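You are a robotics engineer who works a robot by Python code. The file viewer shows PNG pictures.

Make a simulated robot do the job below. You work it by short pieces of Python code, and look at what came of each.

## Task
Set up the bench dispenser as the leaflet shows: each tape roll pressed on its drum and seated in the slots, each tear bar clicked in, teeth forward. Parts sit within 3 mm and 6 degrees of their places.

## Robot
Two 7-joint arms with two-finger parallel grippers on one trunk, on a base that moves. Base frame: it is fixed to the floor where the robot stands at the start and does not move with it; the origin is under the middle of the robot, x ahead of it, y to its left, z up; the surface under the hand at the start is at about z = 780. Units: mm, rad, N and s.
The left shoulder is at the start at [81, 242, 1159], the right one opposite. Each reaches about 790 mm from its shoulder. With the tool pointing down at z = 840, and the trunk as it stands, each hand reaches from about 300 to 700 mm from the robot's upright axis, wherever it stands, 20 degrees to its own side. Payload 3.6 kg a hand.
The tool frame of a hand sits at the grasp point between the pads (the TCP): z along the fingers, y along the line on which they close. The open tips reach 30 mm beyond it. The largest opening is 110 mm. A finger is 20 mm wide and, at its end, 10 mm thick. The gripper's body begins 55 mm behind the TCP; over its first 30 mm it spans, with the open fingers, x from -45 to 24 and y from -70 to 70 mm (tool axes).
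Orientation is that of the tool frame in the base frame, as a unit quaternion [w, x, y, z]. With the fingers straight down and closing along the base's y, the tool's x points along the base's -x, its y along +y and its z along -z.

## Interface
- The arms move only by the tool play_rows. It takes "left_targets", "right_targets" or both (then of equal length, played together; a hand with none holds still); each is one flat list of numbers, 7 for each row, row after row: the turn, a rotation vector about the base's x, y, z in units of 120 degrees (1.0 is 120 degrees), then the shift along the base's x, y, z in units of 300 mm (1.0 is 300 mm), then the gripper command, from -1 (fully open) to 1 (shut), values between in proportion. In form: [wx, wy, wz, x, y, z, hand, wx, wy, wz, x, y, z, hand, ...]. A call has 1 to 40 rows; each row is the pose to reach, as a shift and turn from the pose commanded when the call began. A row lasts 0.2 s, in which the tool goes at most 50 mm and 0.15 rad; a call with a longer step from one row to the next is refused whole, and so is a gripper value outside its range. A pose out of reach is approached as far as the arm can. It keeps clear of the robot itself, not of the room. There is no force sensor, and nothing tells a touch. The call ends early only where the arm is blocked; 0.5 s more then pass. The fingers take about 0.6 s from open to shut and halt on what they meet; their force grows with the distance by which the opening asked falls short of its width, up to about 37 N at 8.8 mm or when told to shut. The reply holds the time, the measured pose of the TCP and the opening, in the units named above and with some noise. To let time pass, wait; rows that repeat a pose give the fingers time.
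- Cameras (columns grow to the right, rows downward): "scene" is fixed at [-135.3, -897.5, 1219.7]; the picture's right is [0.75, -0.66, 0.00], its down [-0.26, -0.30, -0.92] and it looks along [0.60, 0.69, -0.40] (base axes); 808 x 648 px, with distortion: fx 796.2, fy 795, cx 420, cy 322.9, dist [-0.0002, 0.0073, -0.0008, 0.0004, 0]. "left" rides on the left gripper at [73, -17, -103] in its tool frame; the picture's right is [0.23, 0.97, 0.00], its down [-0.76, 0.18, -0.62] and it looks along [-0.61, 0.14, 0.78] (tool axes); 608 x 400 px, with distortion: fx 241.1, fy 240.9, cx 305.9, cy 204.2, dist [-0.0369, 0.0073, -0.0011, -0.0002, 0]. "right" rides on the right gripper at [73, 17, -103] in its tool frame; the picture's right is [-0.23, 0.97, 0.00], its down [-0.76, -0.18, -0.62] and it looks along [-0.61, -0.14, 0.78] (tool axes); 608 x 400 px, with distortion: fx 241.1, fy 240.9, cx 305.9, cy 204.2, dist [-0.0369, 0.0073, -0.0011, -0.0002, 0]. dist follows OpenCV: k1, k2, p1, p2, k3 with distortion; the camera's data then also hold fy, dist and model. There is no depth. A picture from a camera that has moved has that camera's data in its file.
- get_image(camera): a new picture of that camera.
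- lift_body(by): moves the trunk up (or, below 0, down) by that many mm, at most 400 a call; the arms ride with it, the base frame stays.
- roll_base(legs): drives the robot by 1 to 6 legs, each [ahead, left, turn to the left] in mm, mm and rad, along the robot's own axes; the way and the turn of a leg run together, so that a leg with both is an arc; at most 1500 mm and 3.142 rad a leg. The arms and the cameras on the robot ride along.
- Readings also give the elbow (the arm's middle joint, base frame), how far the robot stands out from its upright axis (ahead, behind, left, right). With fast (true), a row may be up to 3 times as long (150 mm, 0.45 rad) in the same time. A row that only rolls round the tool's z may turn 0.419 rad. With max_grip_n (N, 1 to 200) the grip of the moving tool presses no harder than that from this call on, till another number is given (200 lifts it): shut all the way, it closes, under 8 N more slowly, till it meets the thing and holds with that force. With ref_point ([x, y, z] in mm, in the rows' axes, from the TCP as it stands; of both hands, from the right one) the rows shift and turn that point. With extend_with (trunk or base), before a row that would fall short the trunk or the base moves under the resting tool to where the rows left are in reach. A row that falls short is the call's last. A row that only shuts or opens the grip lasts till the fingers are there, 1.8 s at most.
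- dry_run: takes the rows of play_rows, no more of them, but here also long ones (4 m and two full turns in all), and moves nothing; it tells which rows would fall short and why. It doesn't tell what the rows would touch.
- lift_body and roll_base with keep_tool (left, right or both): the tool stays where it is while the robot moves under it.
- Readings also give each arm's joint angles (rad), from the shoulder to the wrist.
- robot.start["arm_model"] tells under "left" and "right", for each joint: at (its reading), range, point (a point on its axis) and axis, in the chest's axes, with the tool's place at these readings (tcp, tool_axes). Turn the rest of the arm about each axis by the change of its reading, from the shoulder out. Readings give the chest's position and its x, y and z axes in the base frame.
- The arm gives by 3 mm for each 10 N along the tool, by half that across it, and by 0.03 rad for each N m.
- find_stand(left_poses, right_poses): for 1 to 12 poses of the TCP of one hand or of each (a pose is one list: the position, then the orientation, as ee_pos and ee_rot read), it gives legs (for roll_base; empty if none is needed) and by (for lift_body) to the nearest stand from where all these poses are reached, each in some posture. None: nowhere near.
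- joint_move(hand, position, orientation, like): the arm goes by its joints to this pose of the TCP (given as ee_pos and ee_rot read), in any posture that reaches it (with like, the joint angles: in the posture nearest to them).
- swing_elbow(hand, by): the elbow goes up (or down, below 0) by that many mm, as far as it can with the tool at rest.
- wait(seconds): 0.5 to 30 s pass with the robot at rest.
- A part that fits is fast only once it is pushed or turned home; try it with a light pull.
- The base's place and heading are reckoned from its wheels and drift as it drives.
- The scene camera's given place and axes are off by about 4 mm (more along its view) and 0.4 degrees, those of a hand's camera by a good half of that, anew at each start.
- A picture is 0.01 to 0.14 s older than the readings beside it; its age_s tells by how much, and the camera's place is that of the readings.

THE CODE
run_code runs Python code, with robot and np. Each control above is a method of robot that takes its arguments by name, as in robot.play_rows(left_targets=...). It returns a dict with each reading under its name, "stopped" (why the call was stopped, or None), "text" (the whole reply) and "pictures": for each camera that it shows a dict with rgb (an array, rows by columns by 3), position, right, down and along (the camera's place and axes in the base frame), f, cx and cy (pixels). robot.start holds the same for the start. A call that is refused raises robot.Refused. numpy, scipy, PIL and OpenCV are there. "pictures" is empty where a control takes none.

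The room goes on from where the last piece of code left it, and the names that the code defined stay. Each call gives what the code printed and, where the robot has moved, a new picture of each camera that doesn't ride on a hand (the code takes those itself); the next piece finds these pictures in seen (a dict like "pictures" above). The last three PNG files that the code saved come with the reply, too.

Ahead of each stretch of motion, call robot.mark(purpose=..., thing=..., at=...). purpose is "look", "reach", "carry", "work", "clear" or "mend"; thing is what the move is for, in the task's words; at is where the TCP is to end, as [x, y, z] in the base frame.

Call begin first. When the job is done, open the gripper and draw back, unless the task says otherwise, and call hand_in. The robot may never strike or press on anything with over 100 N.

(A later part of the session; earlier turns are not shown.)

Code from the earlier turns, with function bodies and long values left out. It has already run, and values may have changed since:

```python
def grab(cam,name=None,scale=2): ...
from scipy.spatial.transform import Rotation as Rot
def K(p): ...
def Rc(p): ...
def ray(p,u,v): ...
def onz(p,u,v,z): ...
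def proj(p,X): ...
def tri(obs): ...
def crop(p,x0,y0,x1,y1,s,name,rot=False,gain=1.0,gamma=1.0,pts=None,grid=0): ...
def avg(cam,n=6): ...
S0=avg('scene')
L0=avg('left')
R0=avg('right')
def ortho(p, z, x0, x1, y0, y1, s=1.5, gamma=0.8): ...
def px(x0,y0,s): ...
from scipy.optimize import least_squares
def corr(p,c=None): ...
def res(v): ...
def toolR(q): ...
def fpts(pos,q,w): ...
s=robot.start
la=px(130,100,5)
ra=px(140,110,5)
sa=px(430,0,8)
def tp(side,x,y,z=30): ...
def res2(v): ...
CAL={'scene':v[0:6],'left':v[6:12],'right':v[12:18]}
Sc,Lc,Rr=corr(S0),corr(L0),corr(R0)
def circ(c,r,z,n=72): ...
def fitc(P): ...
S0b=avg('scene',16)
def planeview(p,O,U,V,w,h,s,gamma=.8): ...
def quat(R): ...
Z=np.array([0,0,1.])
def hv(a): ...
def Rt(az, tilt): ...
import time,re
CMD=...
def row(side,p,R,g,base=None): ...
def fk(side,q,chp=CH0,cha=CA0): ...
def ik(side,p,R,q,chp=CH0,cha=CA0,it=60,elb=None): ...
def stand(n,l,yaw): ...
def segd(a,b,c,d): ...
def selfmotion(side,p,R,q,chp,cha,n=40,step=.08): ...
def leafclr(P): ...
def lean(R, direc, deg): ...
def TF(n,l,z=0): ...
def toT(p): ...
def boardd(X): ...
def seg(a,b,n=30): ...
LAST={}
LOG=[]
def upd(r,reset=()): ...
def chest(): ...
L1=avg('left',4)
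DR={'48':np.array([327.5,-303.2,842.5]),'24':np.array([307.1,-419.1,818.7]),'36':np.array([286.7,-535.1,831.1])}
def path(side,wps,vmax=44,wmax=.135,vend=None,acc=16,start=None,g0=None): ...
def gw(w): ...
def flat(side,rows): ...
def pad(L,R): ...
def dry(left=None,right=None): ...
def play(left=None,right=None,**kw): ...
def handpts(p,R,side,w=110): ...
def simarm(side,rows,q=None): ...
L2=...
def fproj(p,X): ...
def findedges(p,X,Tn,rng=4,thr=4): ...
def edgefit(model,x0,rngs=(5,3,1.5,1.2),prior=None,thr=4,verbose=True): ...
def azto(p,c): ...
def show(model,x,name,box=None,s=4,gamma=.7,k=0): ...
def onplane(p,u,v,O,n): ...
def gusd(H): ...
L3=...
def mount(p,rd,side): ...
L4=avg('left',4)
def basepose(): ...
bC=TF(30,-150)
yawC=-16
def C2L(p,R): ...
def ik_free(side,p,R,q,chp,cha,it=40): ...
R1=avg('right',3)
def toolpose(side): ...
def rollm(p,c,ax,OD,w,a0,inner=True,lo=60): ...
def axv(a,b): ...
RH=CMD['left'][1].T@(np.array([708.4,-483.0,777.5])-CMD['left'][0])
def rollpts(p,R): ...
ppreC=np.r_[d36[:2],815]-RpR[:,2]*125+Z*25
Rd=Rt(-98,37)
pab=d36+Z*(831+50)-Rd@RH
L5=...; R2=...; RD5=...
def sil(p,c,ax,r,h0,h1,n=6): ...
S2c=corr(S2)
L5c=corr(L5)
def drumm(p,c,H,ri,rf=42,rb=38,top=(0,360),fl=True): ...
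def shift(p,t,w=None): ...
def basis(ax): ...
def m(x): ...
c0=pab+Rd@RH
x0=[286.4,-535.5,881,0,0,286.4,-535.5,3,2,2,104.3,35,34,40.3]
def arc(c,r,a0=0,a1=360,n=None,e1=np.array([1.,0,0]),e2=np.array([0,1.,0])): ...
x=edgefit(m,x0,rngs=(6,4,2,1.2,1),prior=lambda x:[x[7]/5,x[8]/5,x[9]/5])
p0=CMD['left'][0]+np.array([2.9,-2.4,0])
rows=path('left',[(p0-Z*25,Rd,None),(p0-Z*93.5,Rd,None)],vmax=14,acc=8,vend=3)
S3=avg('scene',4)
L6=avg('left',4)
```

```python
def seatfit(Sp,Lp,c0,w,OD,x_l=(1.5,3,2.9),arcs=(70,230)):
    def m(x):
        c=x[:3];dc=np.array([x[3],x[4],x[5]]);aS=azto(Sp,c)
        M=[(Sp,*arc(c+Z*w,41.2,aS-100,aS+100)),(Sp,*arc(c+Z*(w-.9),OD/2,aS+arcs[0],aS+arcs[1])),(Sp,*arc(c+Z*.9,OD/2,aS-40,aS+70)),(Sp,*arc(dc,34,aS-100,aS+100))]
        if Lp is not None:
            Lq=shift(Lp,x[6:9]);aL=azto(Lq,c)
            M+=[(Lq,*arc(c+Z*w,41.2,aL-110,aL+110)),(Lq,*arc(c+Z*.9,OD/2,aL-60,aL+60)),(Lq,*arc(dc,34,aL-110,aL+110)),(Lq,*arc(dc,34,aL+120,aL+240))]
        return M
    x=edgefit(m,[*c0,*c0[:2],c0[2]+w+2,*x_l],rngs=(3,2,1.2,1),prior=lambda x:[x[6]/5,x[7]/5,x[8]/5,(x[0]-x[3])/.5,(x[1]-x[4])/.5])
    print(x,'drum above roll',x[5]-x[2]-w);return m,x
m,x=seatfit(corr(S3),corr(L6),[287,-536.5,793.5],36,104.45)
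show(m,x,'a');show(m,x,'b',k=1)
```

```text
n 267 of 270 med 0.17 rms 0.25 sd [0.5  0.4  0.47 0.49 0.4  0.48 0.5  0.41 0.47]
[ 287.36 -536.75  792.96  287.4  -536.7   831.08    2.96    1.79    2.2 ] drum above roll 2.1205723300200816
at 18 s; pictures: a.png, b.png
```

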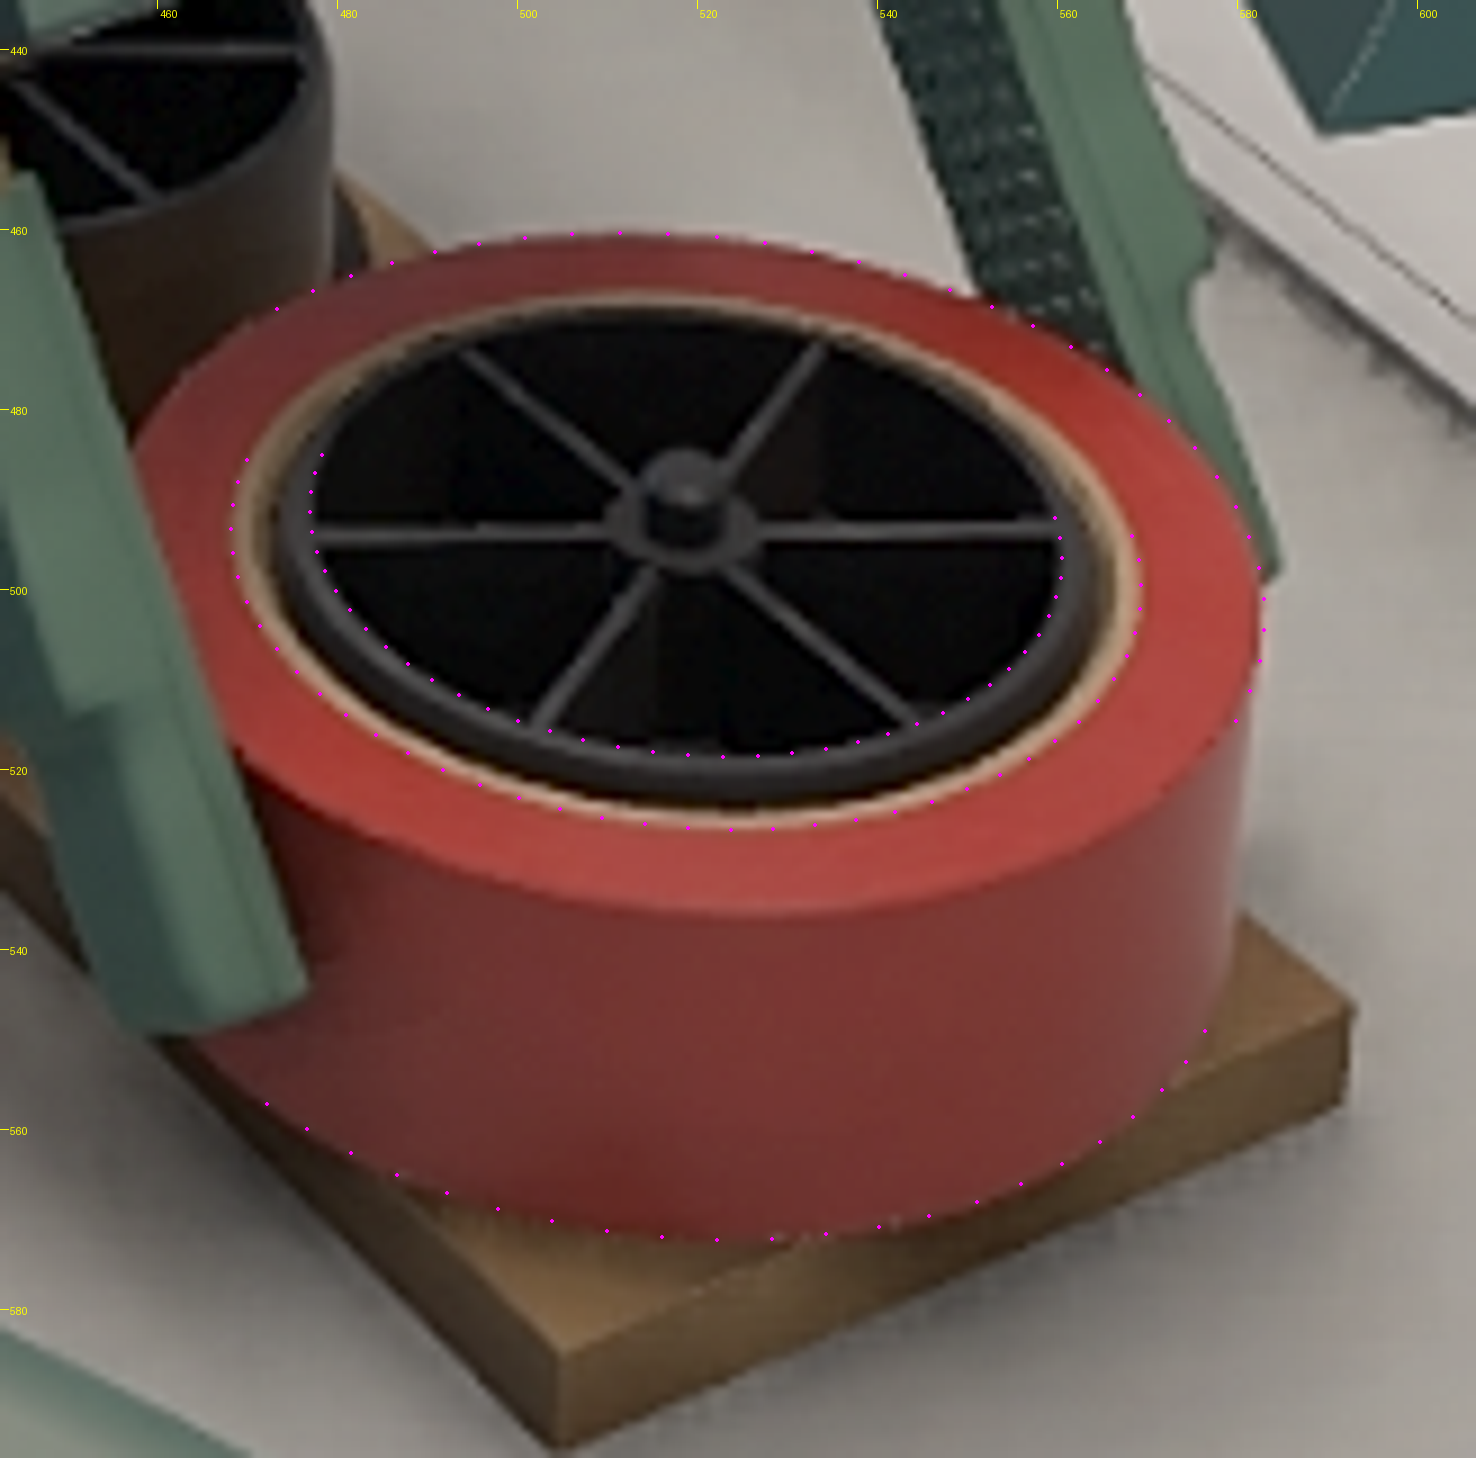

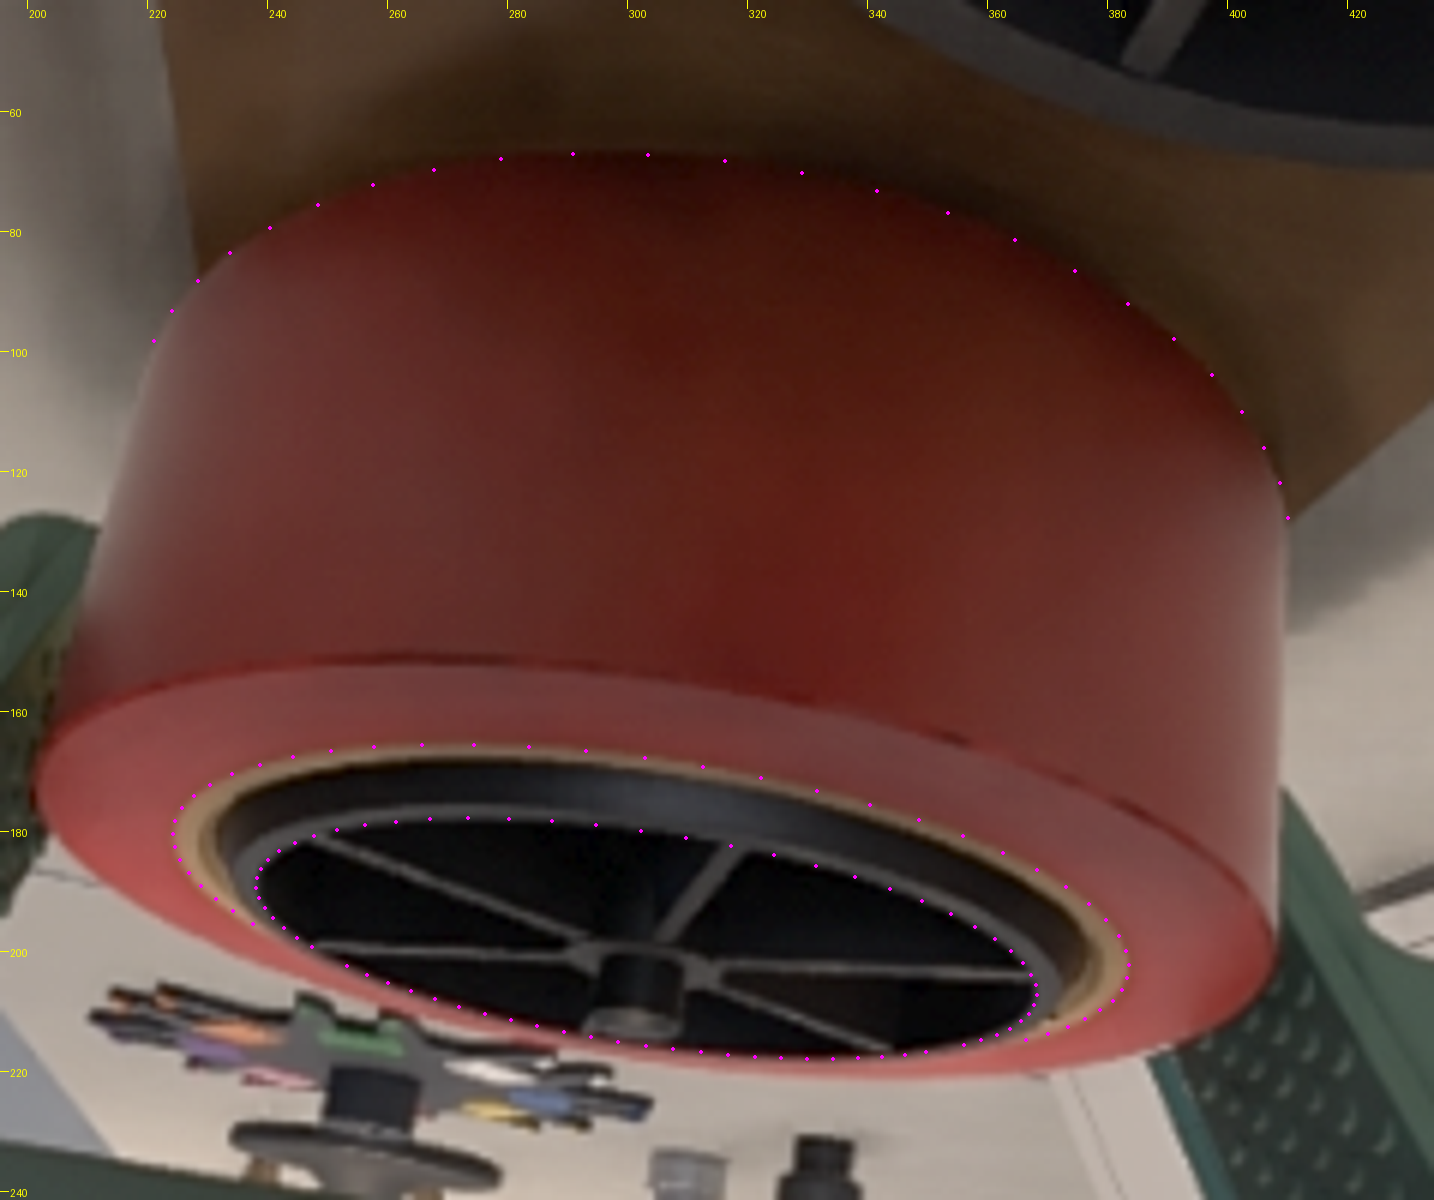

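```python
DR['36']=np.array([287.4,-536.7,831.1]);RDpress=dict(LAST)
p0,R0_=CMD['left']
pend=TF(445,-265,985)
robot.mark(purpose='clear',thing='red tape roll',at=[float(a) for a in pend])
rows=[(p0+Z*3,R0_,gw(104)),(p0+Z*5,R0_,-1.),(p0+Z*5,R0_,-1.)]
rows+=path('left',[(p0+Z*30-R0_[:,2]*50,R0_,-1),(pend,Rt(-105,5),-1)],start=rows[-1][:2],g0=-1)
d=dry(left=rows);print(d,len(rows))
if 'every row' in d:
    r=play(left=rows)
    bL,yawL,RzL=basepose();dv=RzL.T@(bC-bL);ang=np.radians(yawC-yawL)
    w_=Rot.from_euler('z',-ang/2).apply(dv)/np.sinc(ang/2/np.pi);print(w_,ang)
    L7=avg('left',4);L7['cam']='left';RD7=dict(LAST)
    robot.mark(purpose='reach',thing='red roll on its drum',at=[float(a) for a in ppreC])
    r=robot.roll_base(legs=[[float(w_[0]),float(w_[1]),float(ang)]]);upd(r,('left','right'));print(r['text'])
    L8=avg('left',4);L8['cam']='left';R3=avg('right',4);R3['cam']='right';S4=avg('scene',4);S4['cam']='scene';RD8=dict(LAST)
    crop(L8,0,0,608,400,2,'a');crop(R3,0,0,608,400,2,'b')
```

```text
every row is in reach 11
left t 20.3 pos [ 370.  -364.8  985.1] err [ 2.21 -0.13  0.1 ] rot err deg [-0.14  0.1   0.02] w 109.8 q [1.939, 0.691, -1.716, 2.32, 2.112, -1.653, 1.14] elb [577.0, -146.9, 1208.1]
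[-51.29 -12.94   0.  ] 0.5753571274650787
time: 22.6
left_ee_pos: [373.1, -139.8, 984.4]
left_ee_rot: [0.035, 0.589, 0.807, -0.025]
left_gripper_width: 109.8
left_joint angles: [1.939, 0.689, -1.717, 2.32, 2.114, -1.655, 1.141]
left_elbow: [434.1, 154.7, 1205.1]
right_ee_pos: [263.7, -637.0, 910.5]
right_ee_rot: [-0.294, 0.682, 0.568, 0.354]
right_gripper_width: 109.9
right_joint angles: [0.471, 1.346, -0.515, 1.553, 2.864, -1.758, 1.939]
right_elbow: [-36.3, -708.3, 1086.1]
trunk travel left (down, up): [-275.0, 488.0]
robot x, y, heading: [-8.9, -148.8, -0.284]
stands out: [472.0, 326.0, 483.0, 615.0]
chest position: [52.4, -169.7, 1161.6]
chest axes: [[0.9458, -0.2762, -0.1711], [0.2803, 0.9599, -0.0002], [0.1643, -0.0478, 0.9852]]
at 23 s; pictures: scene, a.png, b.png
```

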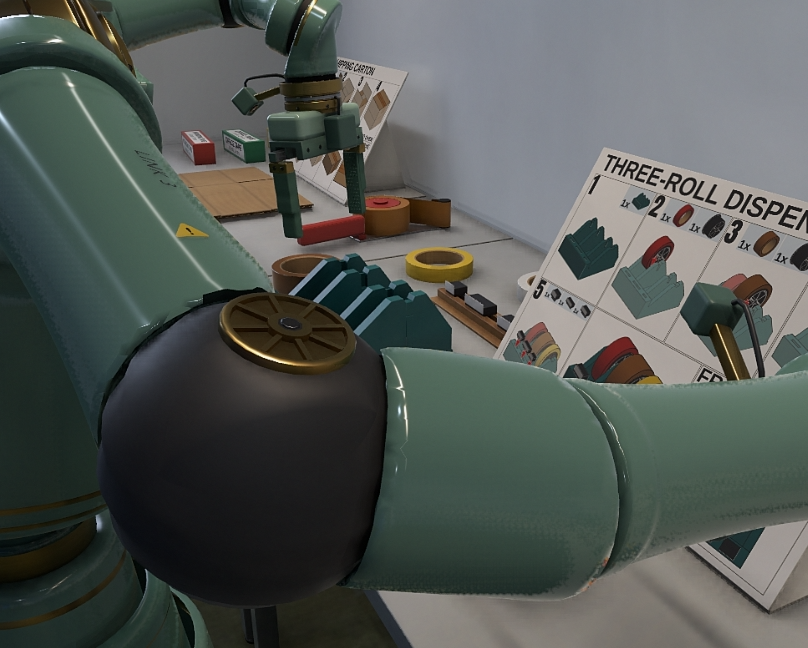

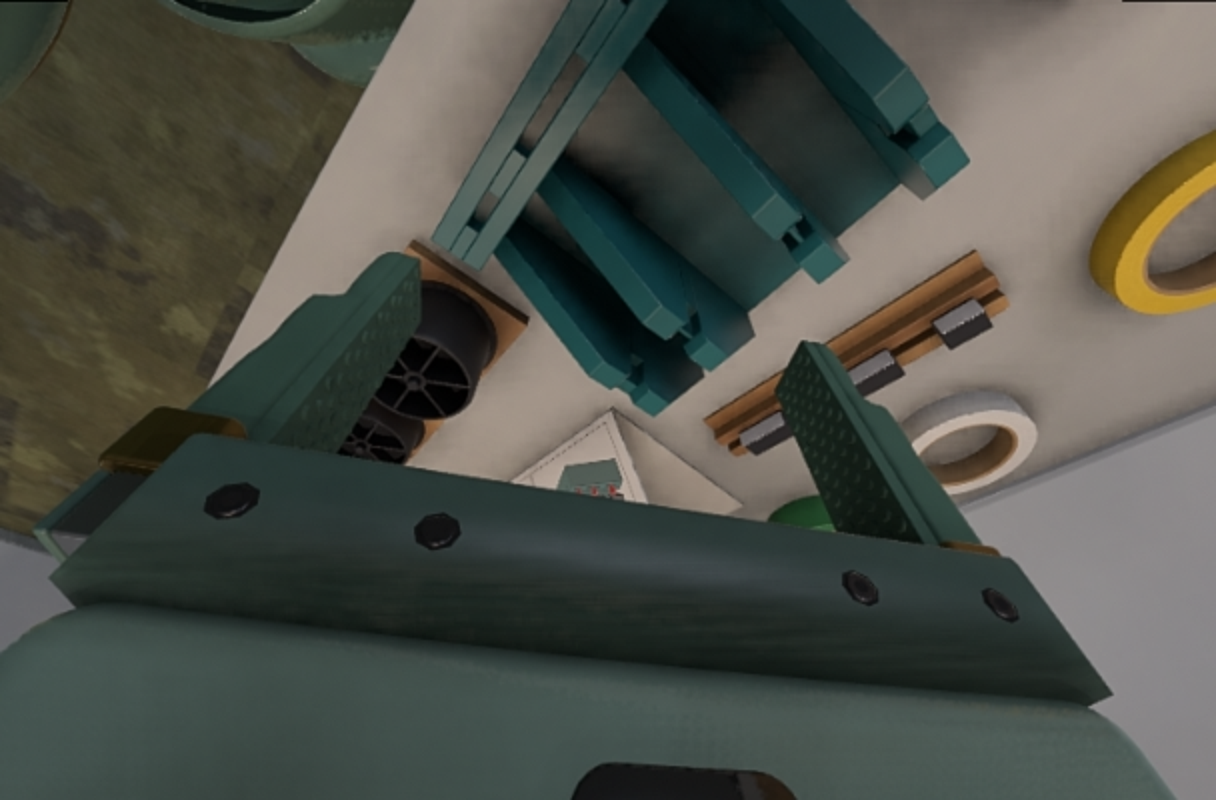

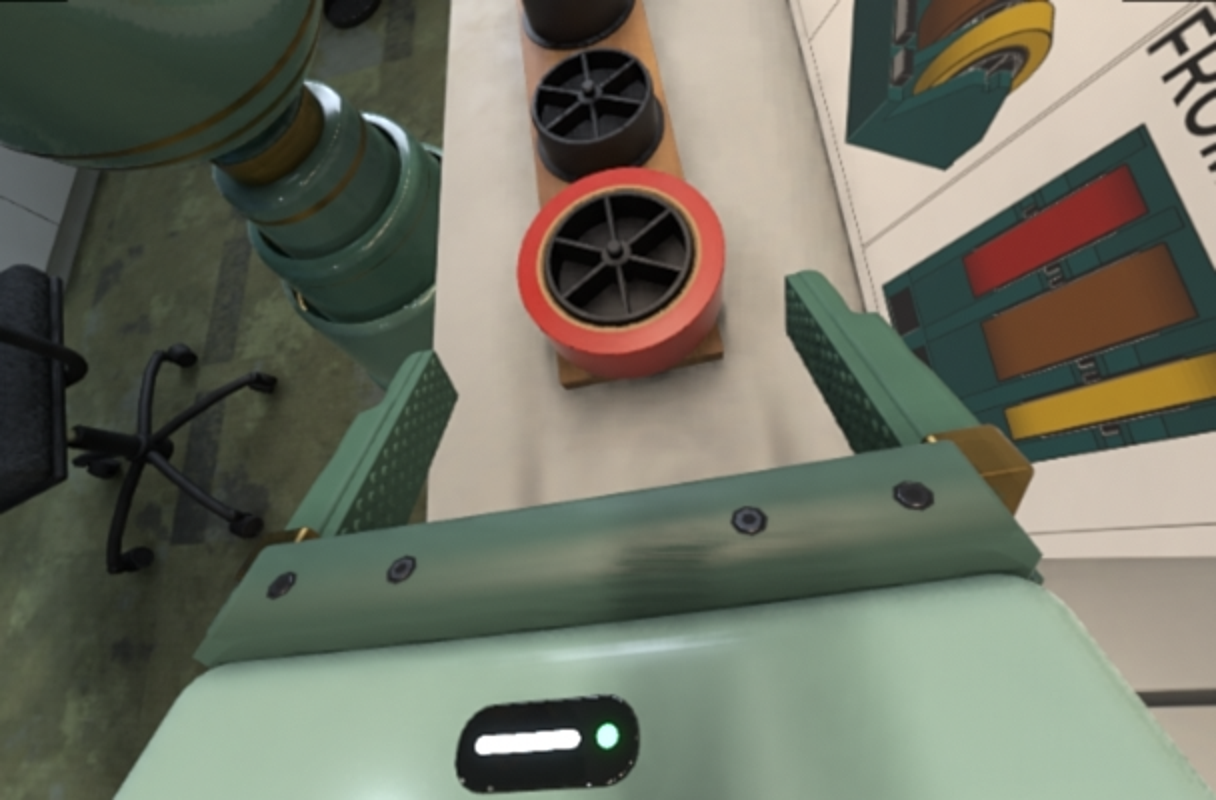

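```python
from scipy.spatial import ConvexHull
MP={'left':np.array([73.08,-16.87,-103.]),'right':np.array([73.08,16.87,-103.])}
def mrot(sg):
    al=np.array([-.6062,-sg*.14,.7828]);al/=np.linalg.norm(al);ri=np.array([-sg*.225,.9744,0]);ri-=al*(ri@al);ri/=np.linalg.norm(ri);return np.array([ri,np.cross(al,ri),al])
MR={'left':mrot(-1),'right':mrot(1)}
prs={'left':[(L0,s),(L1,LOG[0]),(L2,LOG[1]),(L3,LOG[2]),(L4,LOG[3]),(L5,RD5),(L6,RDpress),(L7,RD7),(L8,RD8)],'right':[(R0,s),(R1,LOG[3]),(R2,RD5),(R3,RD8)]}
for k in prs:
    print(k,np.mean([mount(p,rd,k)[0] for p,rd in prs[k]],0),np.degrees(np.mean([Rot.from_matrix(Rc(p)@toolR(rd[k+'_ee_rot'])@MR[k].T).as_rotvec() for p,rd in prs[k]],0)))
def fuse(p,rd):
    """tool pose from both readings"""
    k=p['cam'];R1_=toolR(rd[k+'_ee_rot']);R2_=Rc(p).T@MR[k]
    R=Rot.from_matrix([R1_,R2_]).mean().as_matrix()
    q=dict(p);q['tR']=R;q['tp']=(np.array(rd[k+'_ee_pos'])+p['position']-R@MP[k])/2;q['w']=rd[k+'_gripper_width'];return q
def campic(p,tp_,tR,c):
    k=p['cam'];q=dict(p);R=MR[k]@tR.T
    q['position']=tp_+tR@MP[k]+R.T@c[3:];q['right'],q['down'],q['along']=Rot.from_rotvec(c[:3]).as_matrix()@R;q['tp']=tp_;q['tR']=tR;return q
def hull(P): return ConvexHull(np.array(P,float)).equations
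def box(a,b): return [[x,y,z] for x in(a[0],b[0]) for y in(a[1],b[1]) for z in(a[2],b[2])]
def occluded(C,X,solids,shr=.4):
    occ=np.zeros(len(X),bool);D=X-C
    for E in solids:
        num=-(E[:,:3]@C+E[:,3]+shr);den=D@E[:,:3].T
        with np.errstate(divide='ignore',invalid='ignore'): t=num[None]/den
        t0=np.where(den<0,t,-np.inf).max(1);t1=np.where(den>0,t,np.inf).min(1)
        occ|=(np.maximum(t0,0)<np.minimum(t1,1))
    return occ
def handsolids(tp_,tR,w,m=2.5):
    B=[box((-23-m,-70-m,-120),(23+m,70+m,-55+m))]
    for sg in(-1,1):
        B+=[box((-10-m,sg*(w/2-m),-56),(10+m,sg*(w/2+10+m),30+m)),box((-10-m,sg*(w/2-m),-56),(10+m,sg*(w/2+16+m),8+m)),box((-13-m,sg*(w/2-m),-56),(13+m,sg*(w/2+19+m),-42+m))]
    return [hull(tp_+np.array(b)@tR.T) for b in B]
def cylsolid(c,ax,r,h0,h1):
    B=basis(ax);return hull(np.vstack([arc(c+ax*h,r,n=20,**B)[0] for h in(h0,h1)]))
DP=dict(t=13.6,gap=6.,Ht=92.,a=24.,b=8.7,c=4.5,Hc=86.5,d1=96.7,z1=40.,d2=61.,z2=35.,df=124.,zb=63.,s0=116.,s1=107.,e36=4.,e48=4.,e24=4.)
WS=(36,48,24)
def dfaces(D):
    W=108+3*D['gap']+4*D['t'];l=W/2;walls=[];cen={}
    for i in range(4):
        walls.append((l,l-D['t']));l-=D['t']
        if i<3: cen[str(WS[i])]=l-(WS[i]+D['gap'])/2;l-=WS[i]+D['gap']
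    return W,walls,cen
def dsegs(D):
    W,walls,cen=dfaces(D);S=[]
    prof=[(-D['d1'],D['z1']),(-D['a'],D['Ht']),(-D['b'],D['Ht']),(-D['c'],D['Hc']),(D['c'],D['Hc']),(D['b'],D['Ht']),(D['a'],D['Ht']),(D['d2'],D['z2']),(D['d2'],8)]
    for la_,lb_ in walls:
        for l in(la_,lb_):
            for i,n in((0,14),(1,4),(2,2),(4,2),(5,4),(6,10),(7,3)): S.append(([prof[i][0],l,prof[i][1]],[prof[i+1][0],l,prof[i+1][1]],n))
        for i in(1,2,5,6,7): S.append(([prof[i][0],la_,prof[i][1]],[prof[i][0],lb_,prof[i][1]],4))
    for d in(-D['df'],-D['d1']): S.append(([d,-W/2,D['zb']],[d,W/2,D['zb']],24))
    S.append(([-D['df'],-W/2,0],[-D['df'],W/2,0],20))
    for l in(-W/2,W/2):
        S+=[([-D['df'],l,D['zb']],[-D['d1'],l,D['zb']],5),([-D['df'],l,8],[-D['df'],l,D['zb']],7),([-D['df'],l,0],[D['d2'],l,0],16)]
    for k,c in cen.items():
        h=int(k)/2-D['e'+k]
        for d in(-D['s0'],-D['s1']): S.append(([d,c-h,D['zb']],[d,c+h,D['zb']],6))
        for l in(c-h,c+h): S.append(([-D['s0'],l,D['zb']],[-D['s1'],l,D['zb']],3))
    return S
_n=np.array([a[2] for a in dsegs(DP)]);_i=np.repeat(np.arange(len(_n)),_n);_f=np.concatenate([(np.arange(n)+1)/(n+1) for n in _n])[:,None]
def dframe(x,y,z,ph): return np.array([x,y,z]),Rot.from_euler('z',ph,degrees=True).as_matrix()
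def dedges(D,O,R):
    S=dsegs(D);A_=np.array([a[0] for a in S])[_i];B_=np.array([a[1] for a in S])[_i];T_=B_-A_
    return O+(A_+_f*T_)@R.T,(T_/np.linalg.norm(T_,axis=1)[:,None])@R.T
def dsolids(D,O,R):
    W,walls,cen=dfaces(D);P=[box((-D['df'],-W/2,0),(-D['d1'],W/2,D['zb'])),box((-D['df'],-W/2,0),(D['d2']+3,W/2,6))]
    for la_,lb_ in walls:
        P.append([[d,l,z] for l in(la_,lb_) for d,z in[(-D['d1'],0),(-D['d1'],D['z1']),(-D['a'],D['Ht']),(-D['b'],D['Ht']),(-D['c'],D['Hc']),(-D['c'],0)]])
        P.append([[d,l,z] for l in(la_,lb_) for d,z in[(D['d2'],0),(D['d2'],D['z2']),(D['a'],D['Ht']),(D['b'],D['Ht']),(D['c'],D['Hc']),(D['c'],0)]])
    return [hull(O+np.array(p)@R.T) for p in P]
def inimg(p,X,m=5):
    Pc=(X-p['position'])@np.array([p['right'],p['down'],p['along']]).T;uv=fproj(p,X);H,W=p['rgb'].shape[:2]
    return (Pc[:,2]>20)&(np.hypot(Pc[:,0],Pc[:,1])<1.9*Pc[:,2])&(uv[:,0]>m)&(uv[:,0]<W-m)&(uv[:,1]>m)&(uv[:,1]<H-m)
O,Rdp=dframe(443.5,-137.7,781.3,-8.4);X,T_=dedges(DP,O,Rdp);SO=dsolids(DP,O,Rdp)
PIC={'L0':fuse(L0,s),'R0':fuse(R0,s),'L1':fuse(L1,LOG[0]),'L7':fuse(L7,RD7),'L8':fuse(L8,RD8),'R3':fuse(R3,RD8),'R1':fuse(R1,LOG[3])}
for n,nm in(('L8','a'),('L7','b')):
    p=PIC[n];q=campic(p,p['tp'],p['tR'],CAL[p['cam']]);vis=inimg(q,X)&~occluded(q['position'],X,SO+handsolids(q['tp'],q['tR'],110))
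    crop(q,150,0,608,260,4,nm,gamma=.6,pts=fproj(q,X[vis]),grid=20)
vis=~occluded(Sc['position'],X,SO);crop(S0b,240,240,470,400,7,'c',gamma=.6,pts=fproj(Sc,X[vis]))
```

```text
left [  73.82  -16.09 -102.32] [ 0.08 -0.03  0.1 ]
right [  72.99   17.12 -102.62] [ 0.13  0.11 -0.08]
at 23 s; pictures: a.png, b.png, c.png
```

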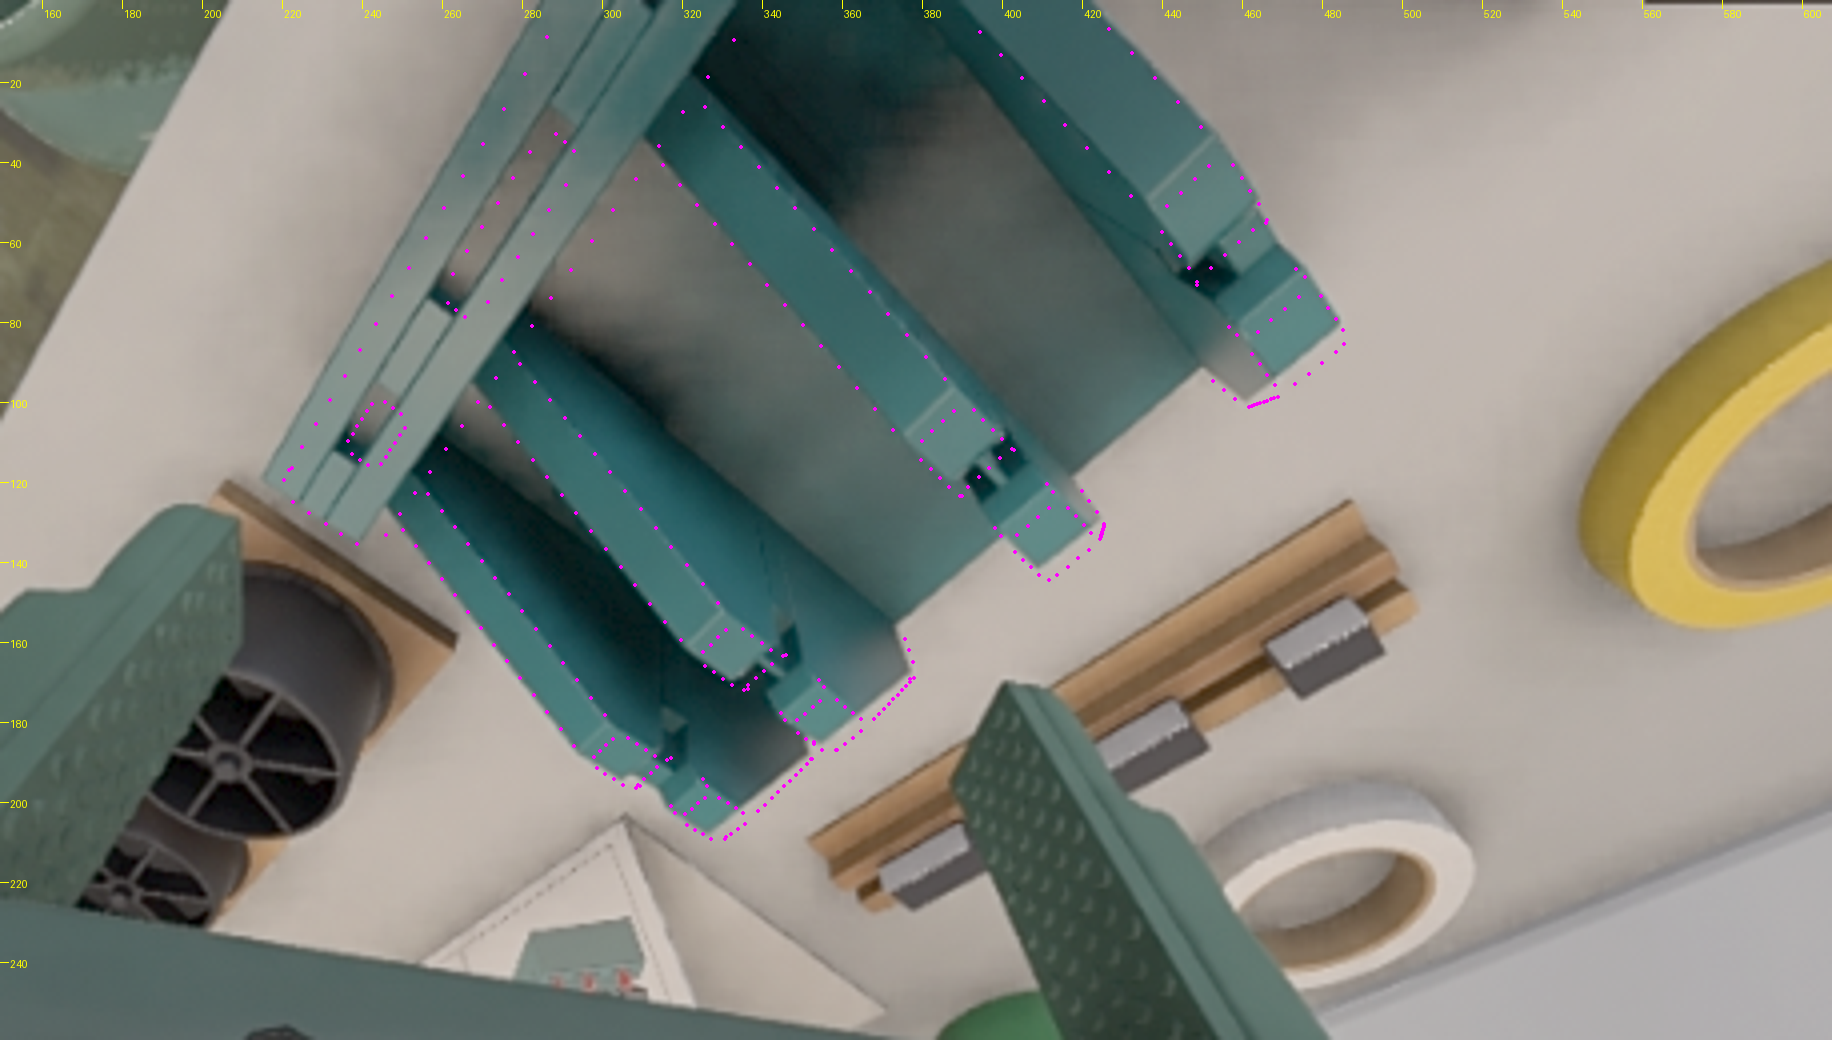

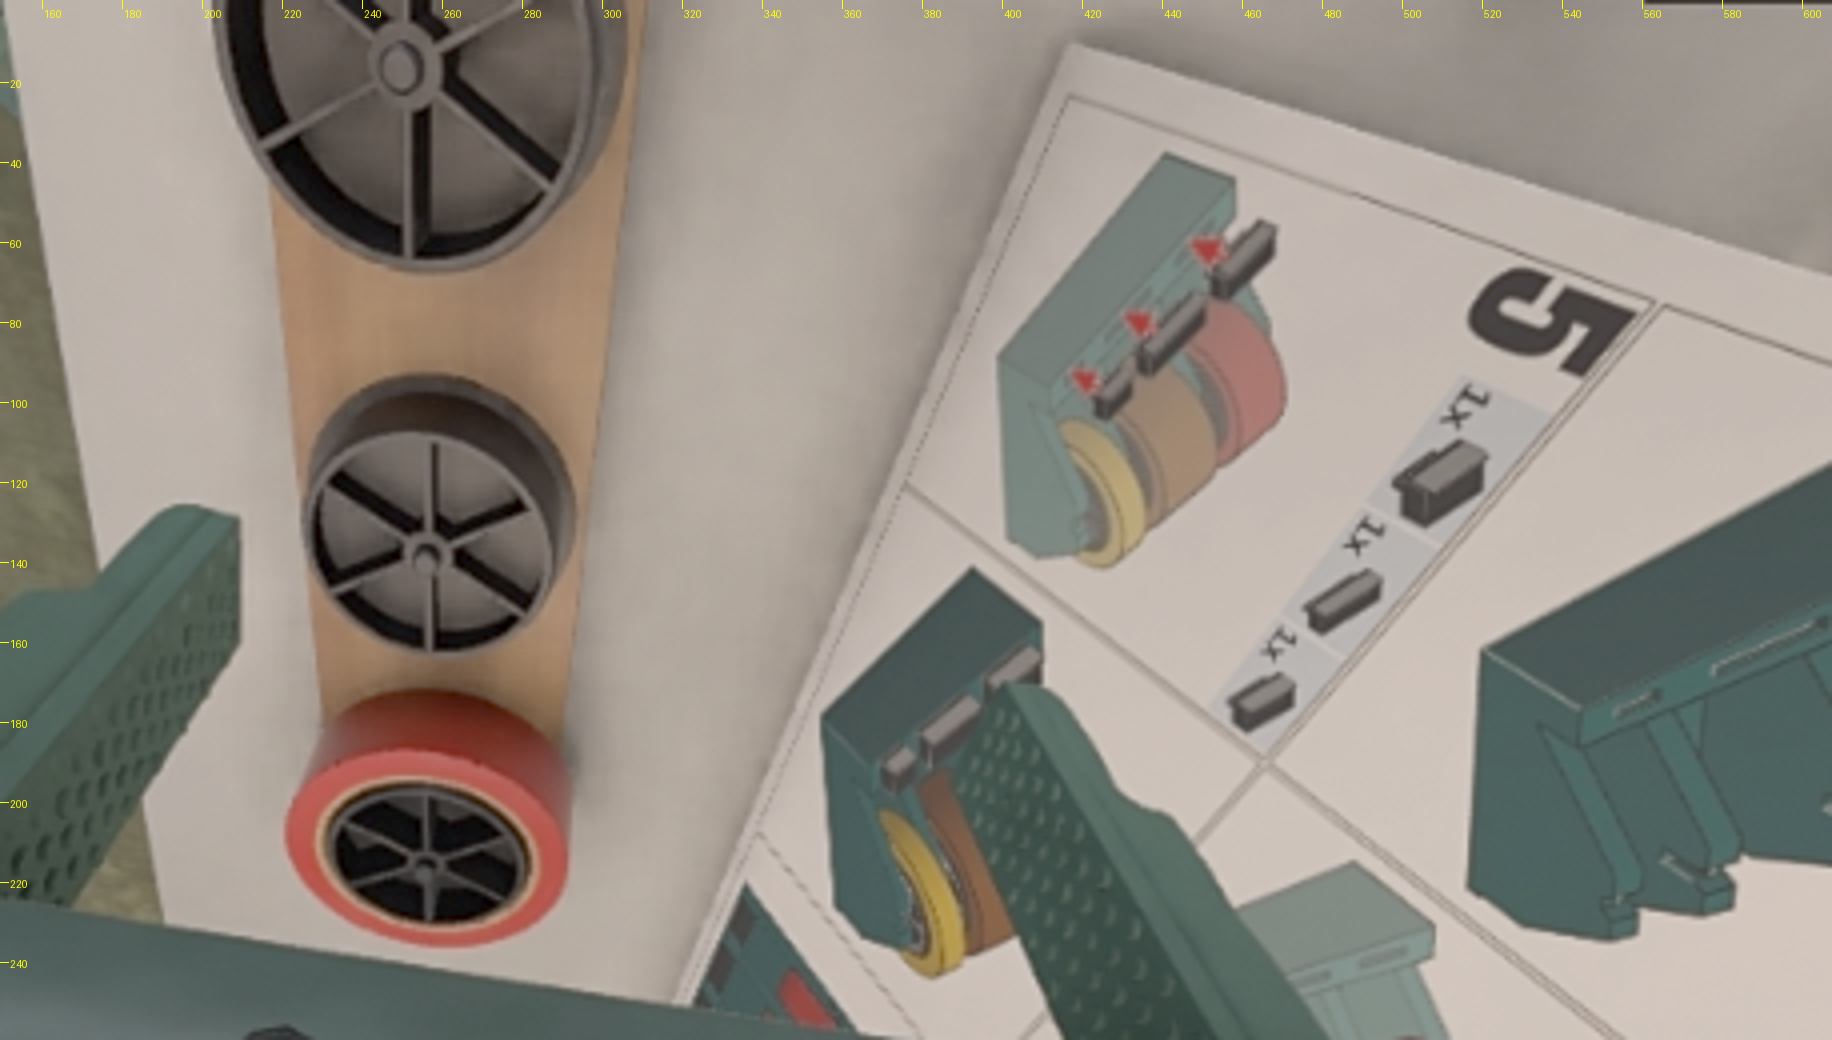

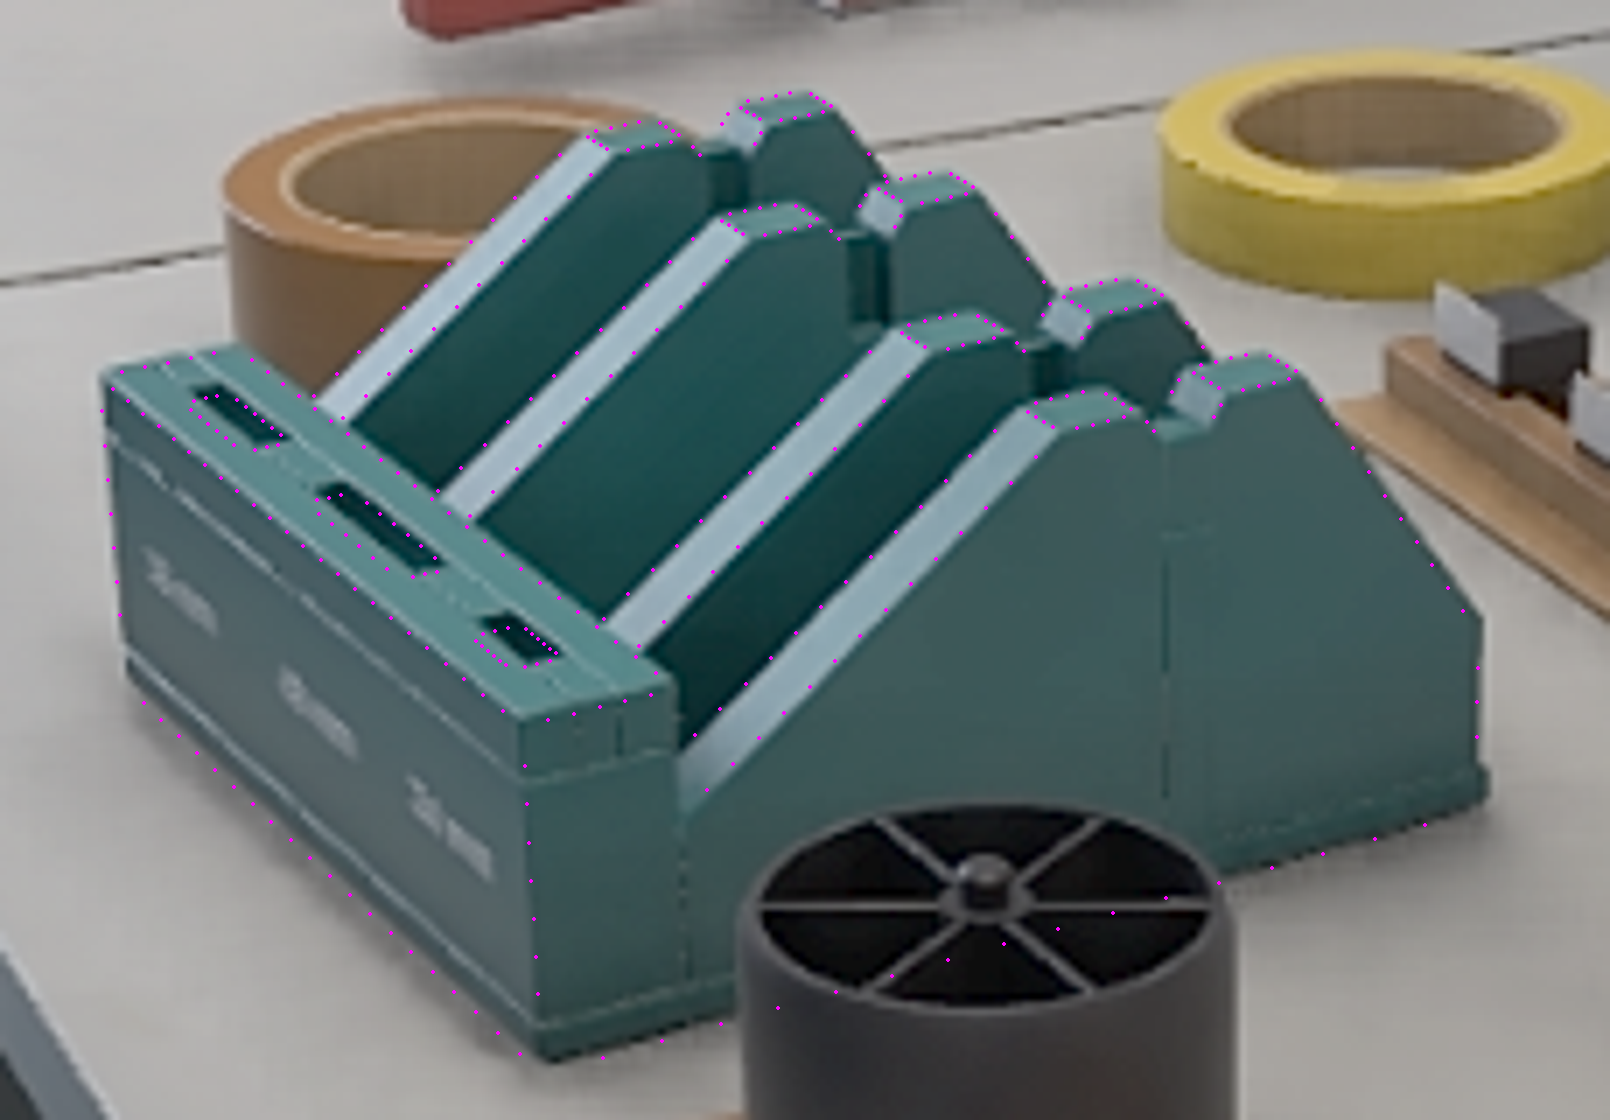

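```python
PV={};PP={}
def par(n,v,sig,mean=None):
    v=np.atleast_1d(np.array(v,float));PV[n]=v.copy();PP[n]=(v.copy() if mean is None else np.zeros_like(v)+mean,np.zeros_like(v)+np.array(sig,float))
par('cal_scene',CAL['scene'],[.005,.005,.005,3,3,10],0);par('cal_left',CAL['left'],[.003,.003,.003,2,2,6],0);par('cal_right',CAL['right'],[.003,.003,.003,2,2,6],0)
par('stA',[-3,0,0],[6,6,.015],0);par('stL',[0,2,0],[6,6,.015],0)
par('disp',[440.5,-137.7,-8.4],[20,20,3]);par('zt',780.5,3)
DK=list(DP);par('D',[DP[k] for k in DK],3)
PV['D'][DK.index('zb')]=64
for k in DR:
    par('dr0'+k,DR[k][:2]+[-3,0],20);par('dr1'+k,DR[k][:2]+[-3,0],20)
par('drum',[10,34,42,37.45,4.1],[.5,.3,.3,.3,.3]);par('pad',[10,30,55],[.3,.3,.15])
PIV=np.array([350.,-250,0])
def stT(V,st):
    if st=='C':return np.eye(3),np.zeros(3)
    x,y,a=V['st'+st];c,s_=np.cos(a),np.sin(a);R=np.array([[c,-s_,0],[s_,c,0],[0,0,1]]);return R,PIV-R@PIV+np.array([x,y,0])
def toolof(V,n):
    e=EN[n];R,t=stT(V,e['stand']);nz=V['n_'+n];p=e['p']
    return R@p['tp']+t+nz[3:],Rot.from_rotvec(nz[:3]).as_matrix()@R@p['tR']
def scenecam(V,p):
    q=corr(p,V['cal_scene']);R,t=stT(V,'A');q['position']=R@q['position']+t
    for k in('right','down','along'):q[k]=R@q[k]
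    return q
def camof(V,n):
    p=EN[n]['p']
    if p['cam']=='scene':return scenecam(V,p)
    return campic(p,*toolof(V,n),V['cal_'+p['cam']])
EN={}
def addpic(n,p,stand,objs,extra=None,sig=(.0009,.6)):
    EN[n]=dict(p=p,stand=stand,objs=objs,extra=extra)
    if p['cam']!='scene':par('n_'+n,np.zeros(6),[sig[0]]*3+[sig[1]]*3)
def dpose(V,key='disp'): return dframe(V[key][0],V[key][1],V['zt'][0],V[key][2])
def Dof(V): return dict(zip(DK,V['D']))
_dc={}
def o_disp(V,q,key='disp'):
    kk=(V['D'].tobytes(),V[key].tobytes(),V['zt'].tobytes())
    if _dc.get('k')!=kk:_dc['k']=kk;_dc['v']=dedges(Dof(V),*dpose(V,key))
    return _dc['v']
def o_drum(ep,k,top_only=False):
    def f(V,q):
        hb,ri,rf,rb,ex=V['drum'];c=np.r_[V['dr%d%s'%(ep,k)],V['zt'][0]+hb];H=int(k)+ex;a0=azto(q,c)
        L=[arc(c+Z*H,ri,a0-100,a0+100) if q['cam']=='scene' else arc(c+Z*H,ri)]
        if not top_only and np.linalg.norm((q['position']-c)[:2])>55: L+=[arc(c,rf,a0-60,a0+60),sil(q,c,Z,rb,10,H-8,4)]
        return np.vstack([a[0] for a in L]),np.vstack([a[1] for a in L])
    return f
def padedges(V,tp_,tR,w=None):
    hw,zt_,hy=V['pad'];X=[];T_=[]
    if w is not None:hy=w/2
    for sg in(-1,1):
        X+=[[-hw,sg*hy,z] for z in np.linspace(-12,26,12)]+[[x,sg*hy,zt_] for x in np.linspace(-7,7,8)];T_+=[[0,0,1]]*12+[[1,0,0]]*8
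    return tp_+np.array(X)@tR.T,np.array(T_,float)@tR.T
def o_pad(V,q): return padedges(V,q['tp'],q['tR'])
o_pad.nohand=True
def worldsolids(V,ep=0,drums=('48','24','36')):
    return dsolids(Dof(V),*dpose(V))+[cylsolid(np.r_[V['dr%d%s'%(ep,k)],V['zt'][0]+10],Z,37.4,0,int(k)+3.5) for k in drums]
redsolid=lambda V:[cylsolid(np.r_[V['dr136'],V['zt'][0]+12],Z,52.5,0,36)]
dr0=[o_drum(0,k) for k in DR]
addpic('S0',S0b,'A',[o_disp]+dr0)
addpic('L0',PIC['L0'],'A',[o_disp,o_pad]);addpic('R0',PIC['R0'],'A',[o_disp,o_pad])
addpic('L1',PIC['L1'],'L',[o_disp]+dr0);addpic('R1',PIC['R1'],'L',[o_drum(0,'36')])
dr1=[o_drum(1,'48'),o_drum(1,'24'),o_drum(1,'36',True)]
addpic('L7',PIC['L7'],'L',dr1+[o_pad],redsolid);addpic('L8',PIC['L8'],'C',[o_disp]+dr1[:2]);addpic('R3',PIC['R3'],'C',dr1+[o_pad],redsolid)
addpic('S3',S3,'A',[o_drum(1,'36',True)])
EXTRA=[]
KNt=[('L0',(1,-1),la(402,147)),('L0',(1,1),la(1355,351)),('R0',(1,-1),ra(386,327)),('R0',(1,1),ra(1262,141))]
def ex_tips(V):
    r=[];hw,z_,hy=V['pad']
    for n,(a,b),uv in KNt:
        q=camof(V,n);r+=list((fproj(q,q['tp']+q['tR']@np.array([a*hw,b*hy,z_]))[0]-uv)/.8)
    tp_,tR=toolof(V,'R0');q=scenecam(V,S0)
    for (a,b),uv in[((1,1),sa(236,1190)),((-1,1),sa(340,1173)),((1,-1),sa(897,1334))]: r+=list((fproj(q,tp_+tR@np.array([a*hw,b*hy,z_]))[0]-uv)/.7)
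    for k in('48','24'): r+=list((V['dr1'+k]-V['dr0'+k])/1.2)
    return r
EXTRA.append(ex_tips)
def picpts(V,n):
    q=camof(V,n);L=[o(V,q) for o in EN[n]['objs']];return q,np.vstack([a[0] for a in L]),np.vstack([a[1] for a in L]),L
def visible(V,n):
    q,X,T_,L=picpts(V,n);e=EN[n];so=e['solids'](V) if e.get('solids') else worldsolids(V)
    so=so+(e['extra'](V) if e['extra'] else [])
    vis=inimg(q,X)&~occluded(q['position'],X,so)
    nh=np.concatenate([np.full(len(a[0]),getattr(o,'nohand',False)) for a,o in zip(L,e['objs'])])
    if q['cam']!='scene':
        vis&=~occluded(q['position'],X,handsolids(q['tp'],q['tR'],e['p']['w']))
        vis[nh]=inimg(q,X[nh])
    return vis
def solve(free=None,pics=None,rngs=(3,1.5,1.),sig=.7,verbose=True,extras=True):
    pics=pics or list(EN);free=free or list(PV);sz=np.cumsum([0]+[len(PV[k]) for k in free])
    def un(x):
        V=dict(PV);V.update({k:x[sz[i]:sz[i+1]] for i,k in enumerate(free)});return V
    for rng in rngs:
        E={}
        for n in pics:
            vis=visible(PV,n);q,X,T_,_=picpts(PV,n);idx=np.where(vis)[0]
            if len(idx)==0: E[n]=(idx,np.zeros((0,2)),np.zeros((0,2)),0);continue
            e,nn,ok=findedges(q,X[idx],T_[idx],rng,3);E[n]=(idx[ok],e[ok],nn[ok],len(idx))
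        def er(V,n):
            q,X,T_,_=picpts(V,n);i,e,nn,_=E[n];return ((fproj(q,X[i])-e)*nn).sum(1)
        fs=.35 if rng<2 else .7
        def f(x):
            V=un(x);r=[]
            for n in pics:
                e=er(V,n);r.append(np.sign(e)*fs*np.sqrt(np.log1p((e/fs)**2))/sig)
            r+=[(V[k]-PP[k][0])/PP[k][1] for k in free]
            if extras:r+=[np.array(g(V)) for g in EXTRA]
            return np.concatenate(r)
        so=least_squares(f,np.concatenate([PV[k] for k in free]),x_scale='jac',max_nfev=12)
        PV.update({k:v.copy() for k,v in un(so.x).items()})
    sd_=np.sqrt(np.diag(np.linalg.inv(so.jac.T@so.jac)));SD.update({k:sd_[sz[i]:sz[i+1]] for i,k in enumerate(free)})
    if verbose:
        print({n:(len(E[n][0]),E[n][3],float(np.median(np.abs(er(PV,n))).round(2))) for n in pics if len(E[n][0])})
SD={}
def rep(keys=None):
    for k in keys or PV:
        v=PV[k].copy();d=SD.get(k,0*v).copy()
        if k[:2] in('n_','ca'):v[:3]=np.degrees(v[:3]);d[:3]=np.degrees(d[:3])
        if k[:2]=='st':v[2]=np.degrees(v[2]);d[2]=np.degrees(d[2])
        print(k,dict(zip(DK,v.round(1).tolist())) if k=='D' else v,'+-',d if k!='D' else '')
def view(n,name,box=None,s=None,gamma=.6):
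    q,X,_,_=picpts(PV,n);uv=fproj(q,X[visible(PV,n)]);H,W=q['rgb'].shape[:2]
    if box is None:
        lo=np.maximum(uv.min(0)-20,0).astype(int);hi=np.minimum(uv.max(0)+20,[W,H]).astype(int);box=(*lo,*hi)
    s=s or max(1,min(9,int(1700/max(box[2]-box[0],box[3]-box[1]))))
    crop(q,*[int(b) for b in box],s,name,gamma=gamma,pts=uv,grid=20)
t0=time.time()
solve(free=['stA','stL','disp']+[k for k in PV if k[:2]=='dr' and k!='drum'],rngs=(5,4,3));print(time.time()-t0)
solve(rngs=(3,2,1.2));print(time.time()-t0);rep()
view('L8','a');view('R3','b');view('L1','c')
```

```text
{'S0': (635, 642, 0.28), 'L0': (421, 432, 1.03), 'R0': (335, 344, 0.47), 'L1': (464, 467, 0.56), 'R1': (71, 74, 1.23), 'L7': (241, 253, 0.61), 'L8': (457, 462, 0.47), 'R3': (213, 220, 1.28), 'S3': (40, 40, 0.43)}
14.356398344039917
{'S0': (630, 642, 0.14), 'L0': (435, 436, 0.13), 'R0': (340, 343, 0.16), 'L1': (482, 495, 0.23), 'R1': (73, 74, 0.14), 'L7': (230, 248, 0.32), 'L8': (505, 508, 0.14), 'R3': (196, 228, 0.21), 'S3': (38, 40, 0.24)}
63.50562810897827
cal_scene [-0.11  0.02  0.16  0.12 -0.07  2.9 ] +- [0.06 0.08 0.09 1.38 1.04 1.38]
cal_left [ 0.07  0.06 -0.03 -0.16 -1.06  9.72] +- [0.07 0.07 0.06 0.2  0.28 0.42]
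cal_right [ 0.07  0.01 -0.19  1.54 -2.47 -1.73] +- [0.08 0.08 0.06 0.24 0.31 0.45]
stA [-1.62 -0.05  0.13] +- [0.71 0.71 0.09]
stL [-1.4  -0.3  -0.45] +- [0.67 0.67 0.09]
disp [ 442.29 -137.33   -8.6 ] +- [0.54 0.56 0.08]
zt [780.93] +- [0.57]
D {'t': 13.8, 'gap': 6.0, 'Ht': 90.7, 'a': 24.0, 'b': 8.3, 'c': 5.4, 'Hc': 85.9, 'd1': 97.2, 'z1': 36.7, 'd2': 61.7, 'z2': 36.8, 'df': 124.7, 'zb': 62.7, 's0': 114.9, 's1': 107.2, 'e36': 1.4, 'e48': 1.4, 'e24': 1.4} +- 
dr048 [ 323.62 -306.42] +- [0.5  0.56]
dr148 [ 322.95 -306.15] +- [0.51 0.58]
dr024 [ 303.15 -421.56] +- [0.52 0.56]
dr124 [ 303.15 -421.86] +- [0.52 0.57]
dr036 [ 282.83 -537.58] +- [0.57 0.59]
dr136 [ 283.58 -539.24] +- [0.53 0.55]
drum [ 9.86 34.51 42.25 37.36  4.3 ] +- [0.34 0.07 0.13 0.12 0.18]
pad [ 9.51 30.03 55.17] +- [0.12 0.29 0.13]
n_L0 [-0.    0.01 -0.02 -0.14 -0.56 -0.05] +- [0.05 0.05 0.05 0.49 0.5  0.41]
n_R0 [ 0.02  0.    0.    0.12  0.55 -0.53] +- [0.05 0.05 0.05 0.49 0.5  0.42]
n_L1 [ 0.01 -0.    0.02 -0.22  0.12  0.15] +- [0.05 0.05 0.05 0.44 0.45 0.38]
n_R1 [-0.02 -0.   -0.02  0.16 -0.45 -0.12] +- [0.05 0.05 0.05 0.51 0.5  0.54]
n_L7 [-0.01  0.   -0.03  0.05  0.32  0.19] +- [0.05 0.05 0.05 0.45 0.47 0.47]
n_L8 [-0.01 -0.01  0.01  0.25 -0.37  0.16] +- [0.05 0.05 0.05 0.5  0.53 0.33]
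n_R3 [ 0.    0.01  0.01 -0.21  0.38  0.18] +- [0.05 0.05 0.05 0.5  0.54 0.5 ]
at 23 s; pictures: a.png, b.png, c.png
```

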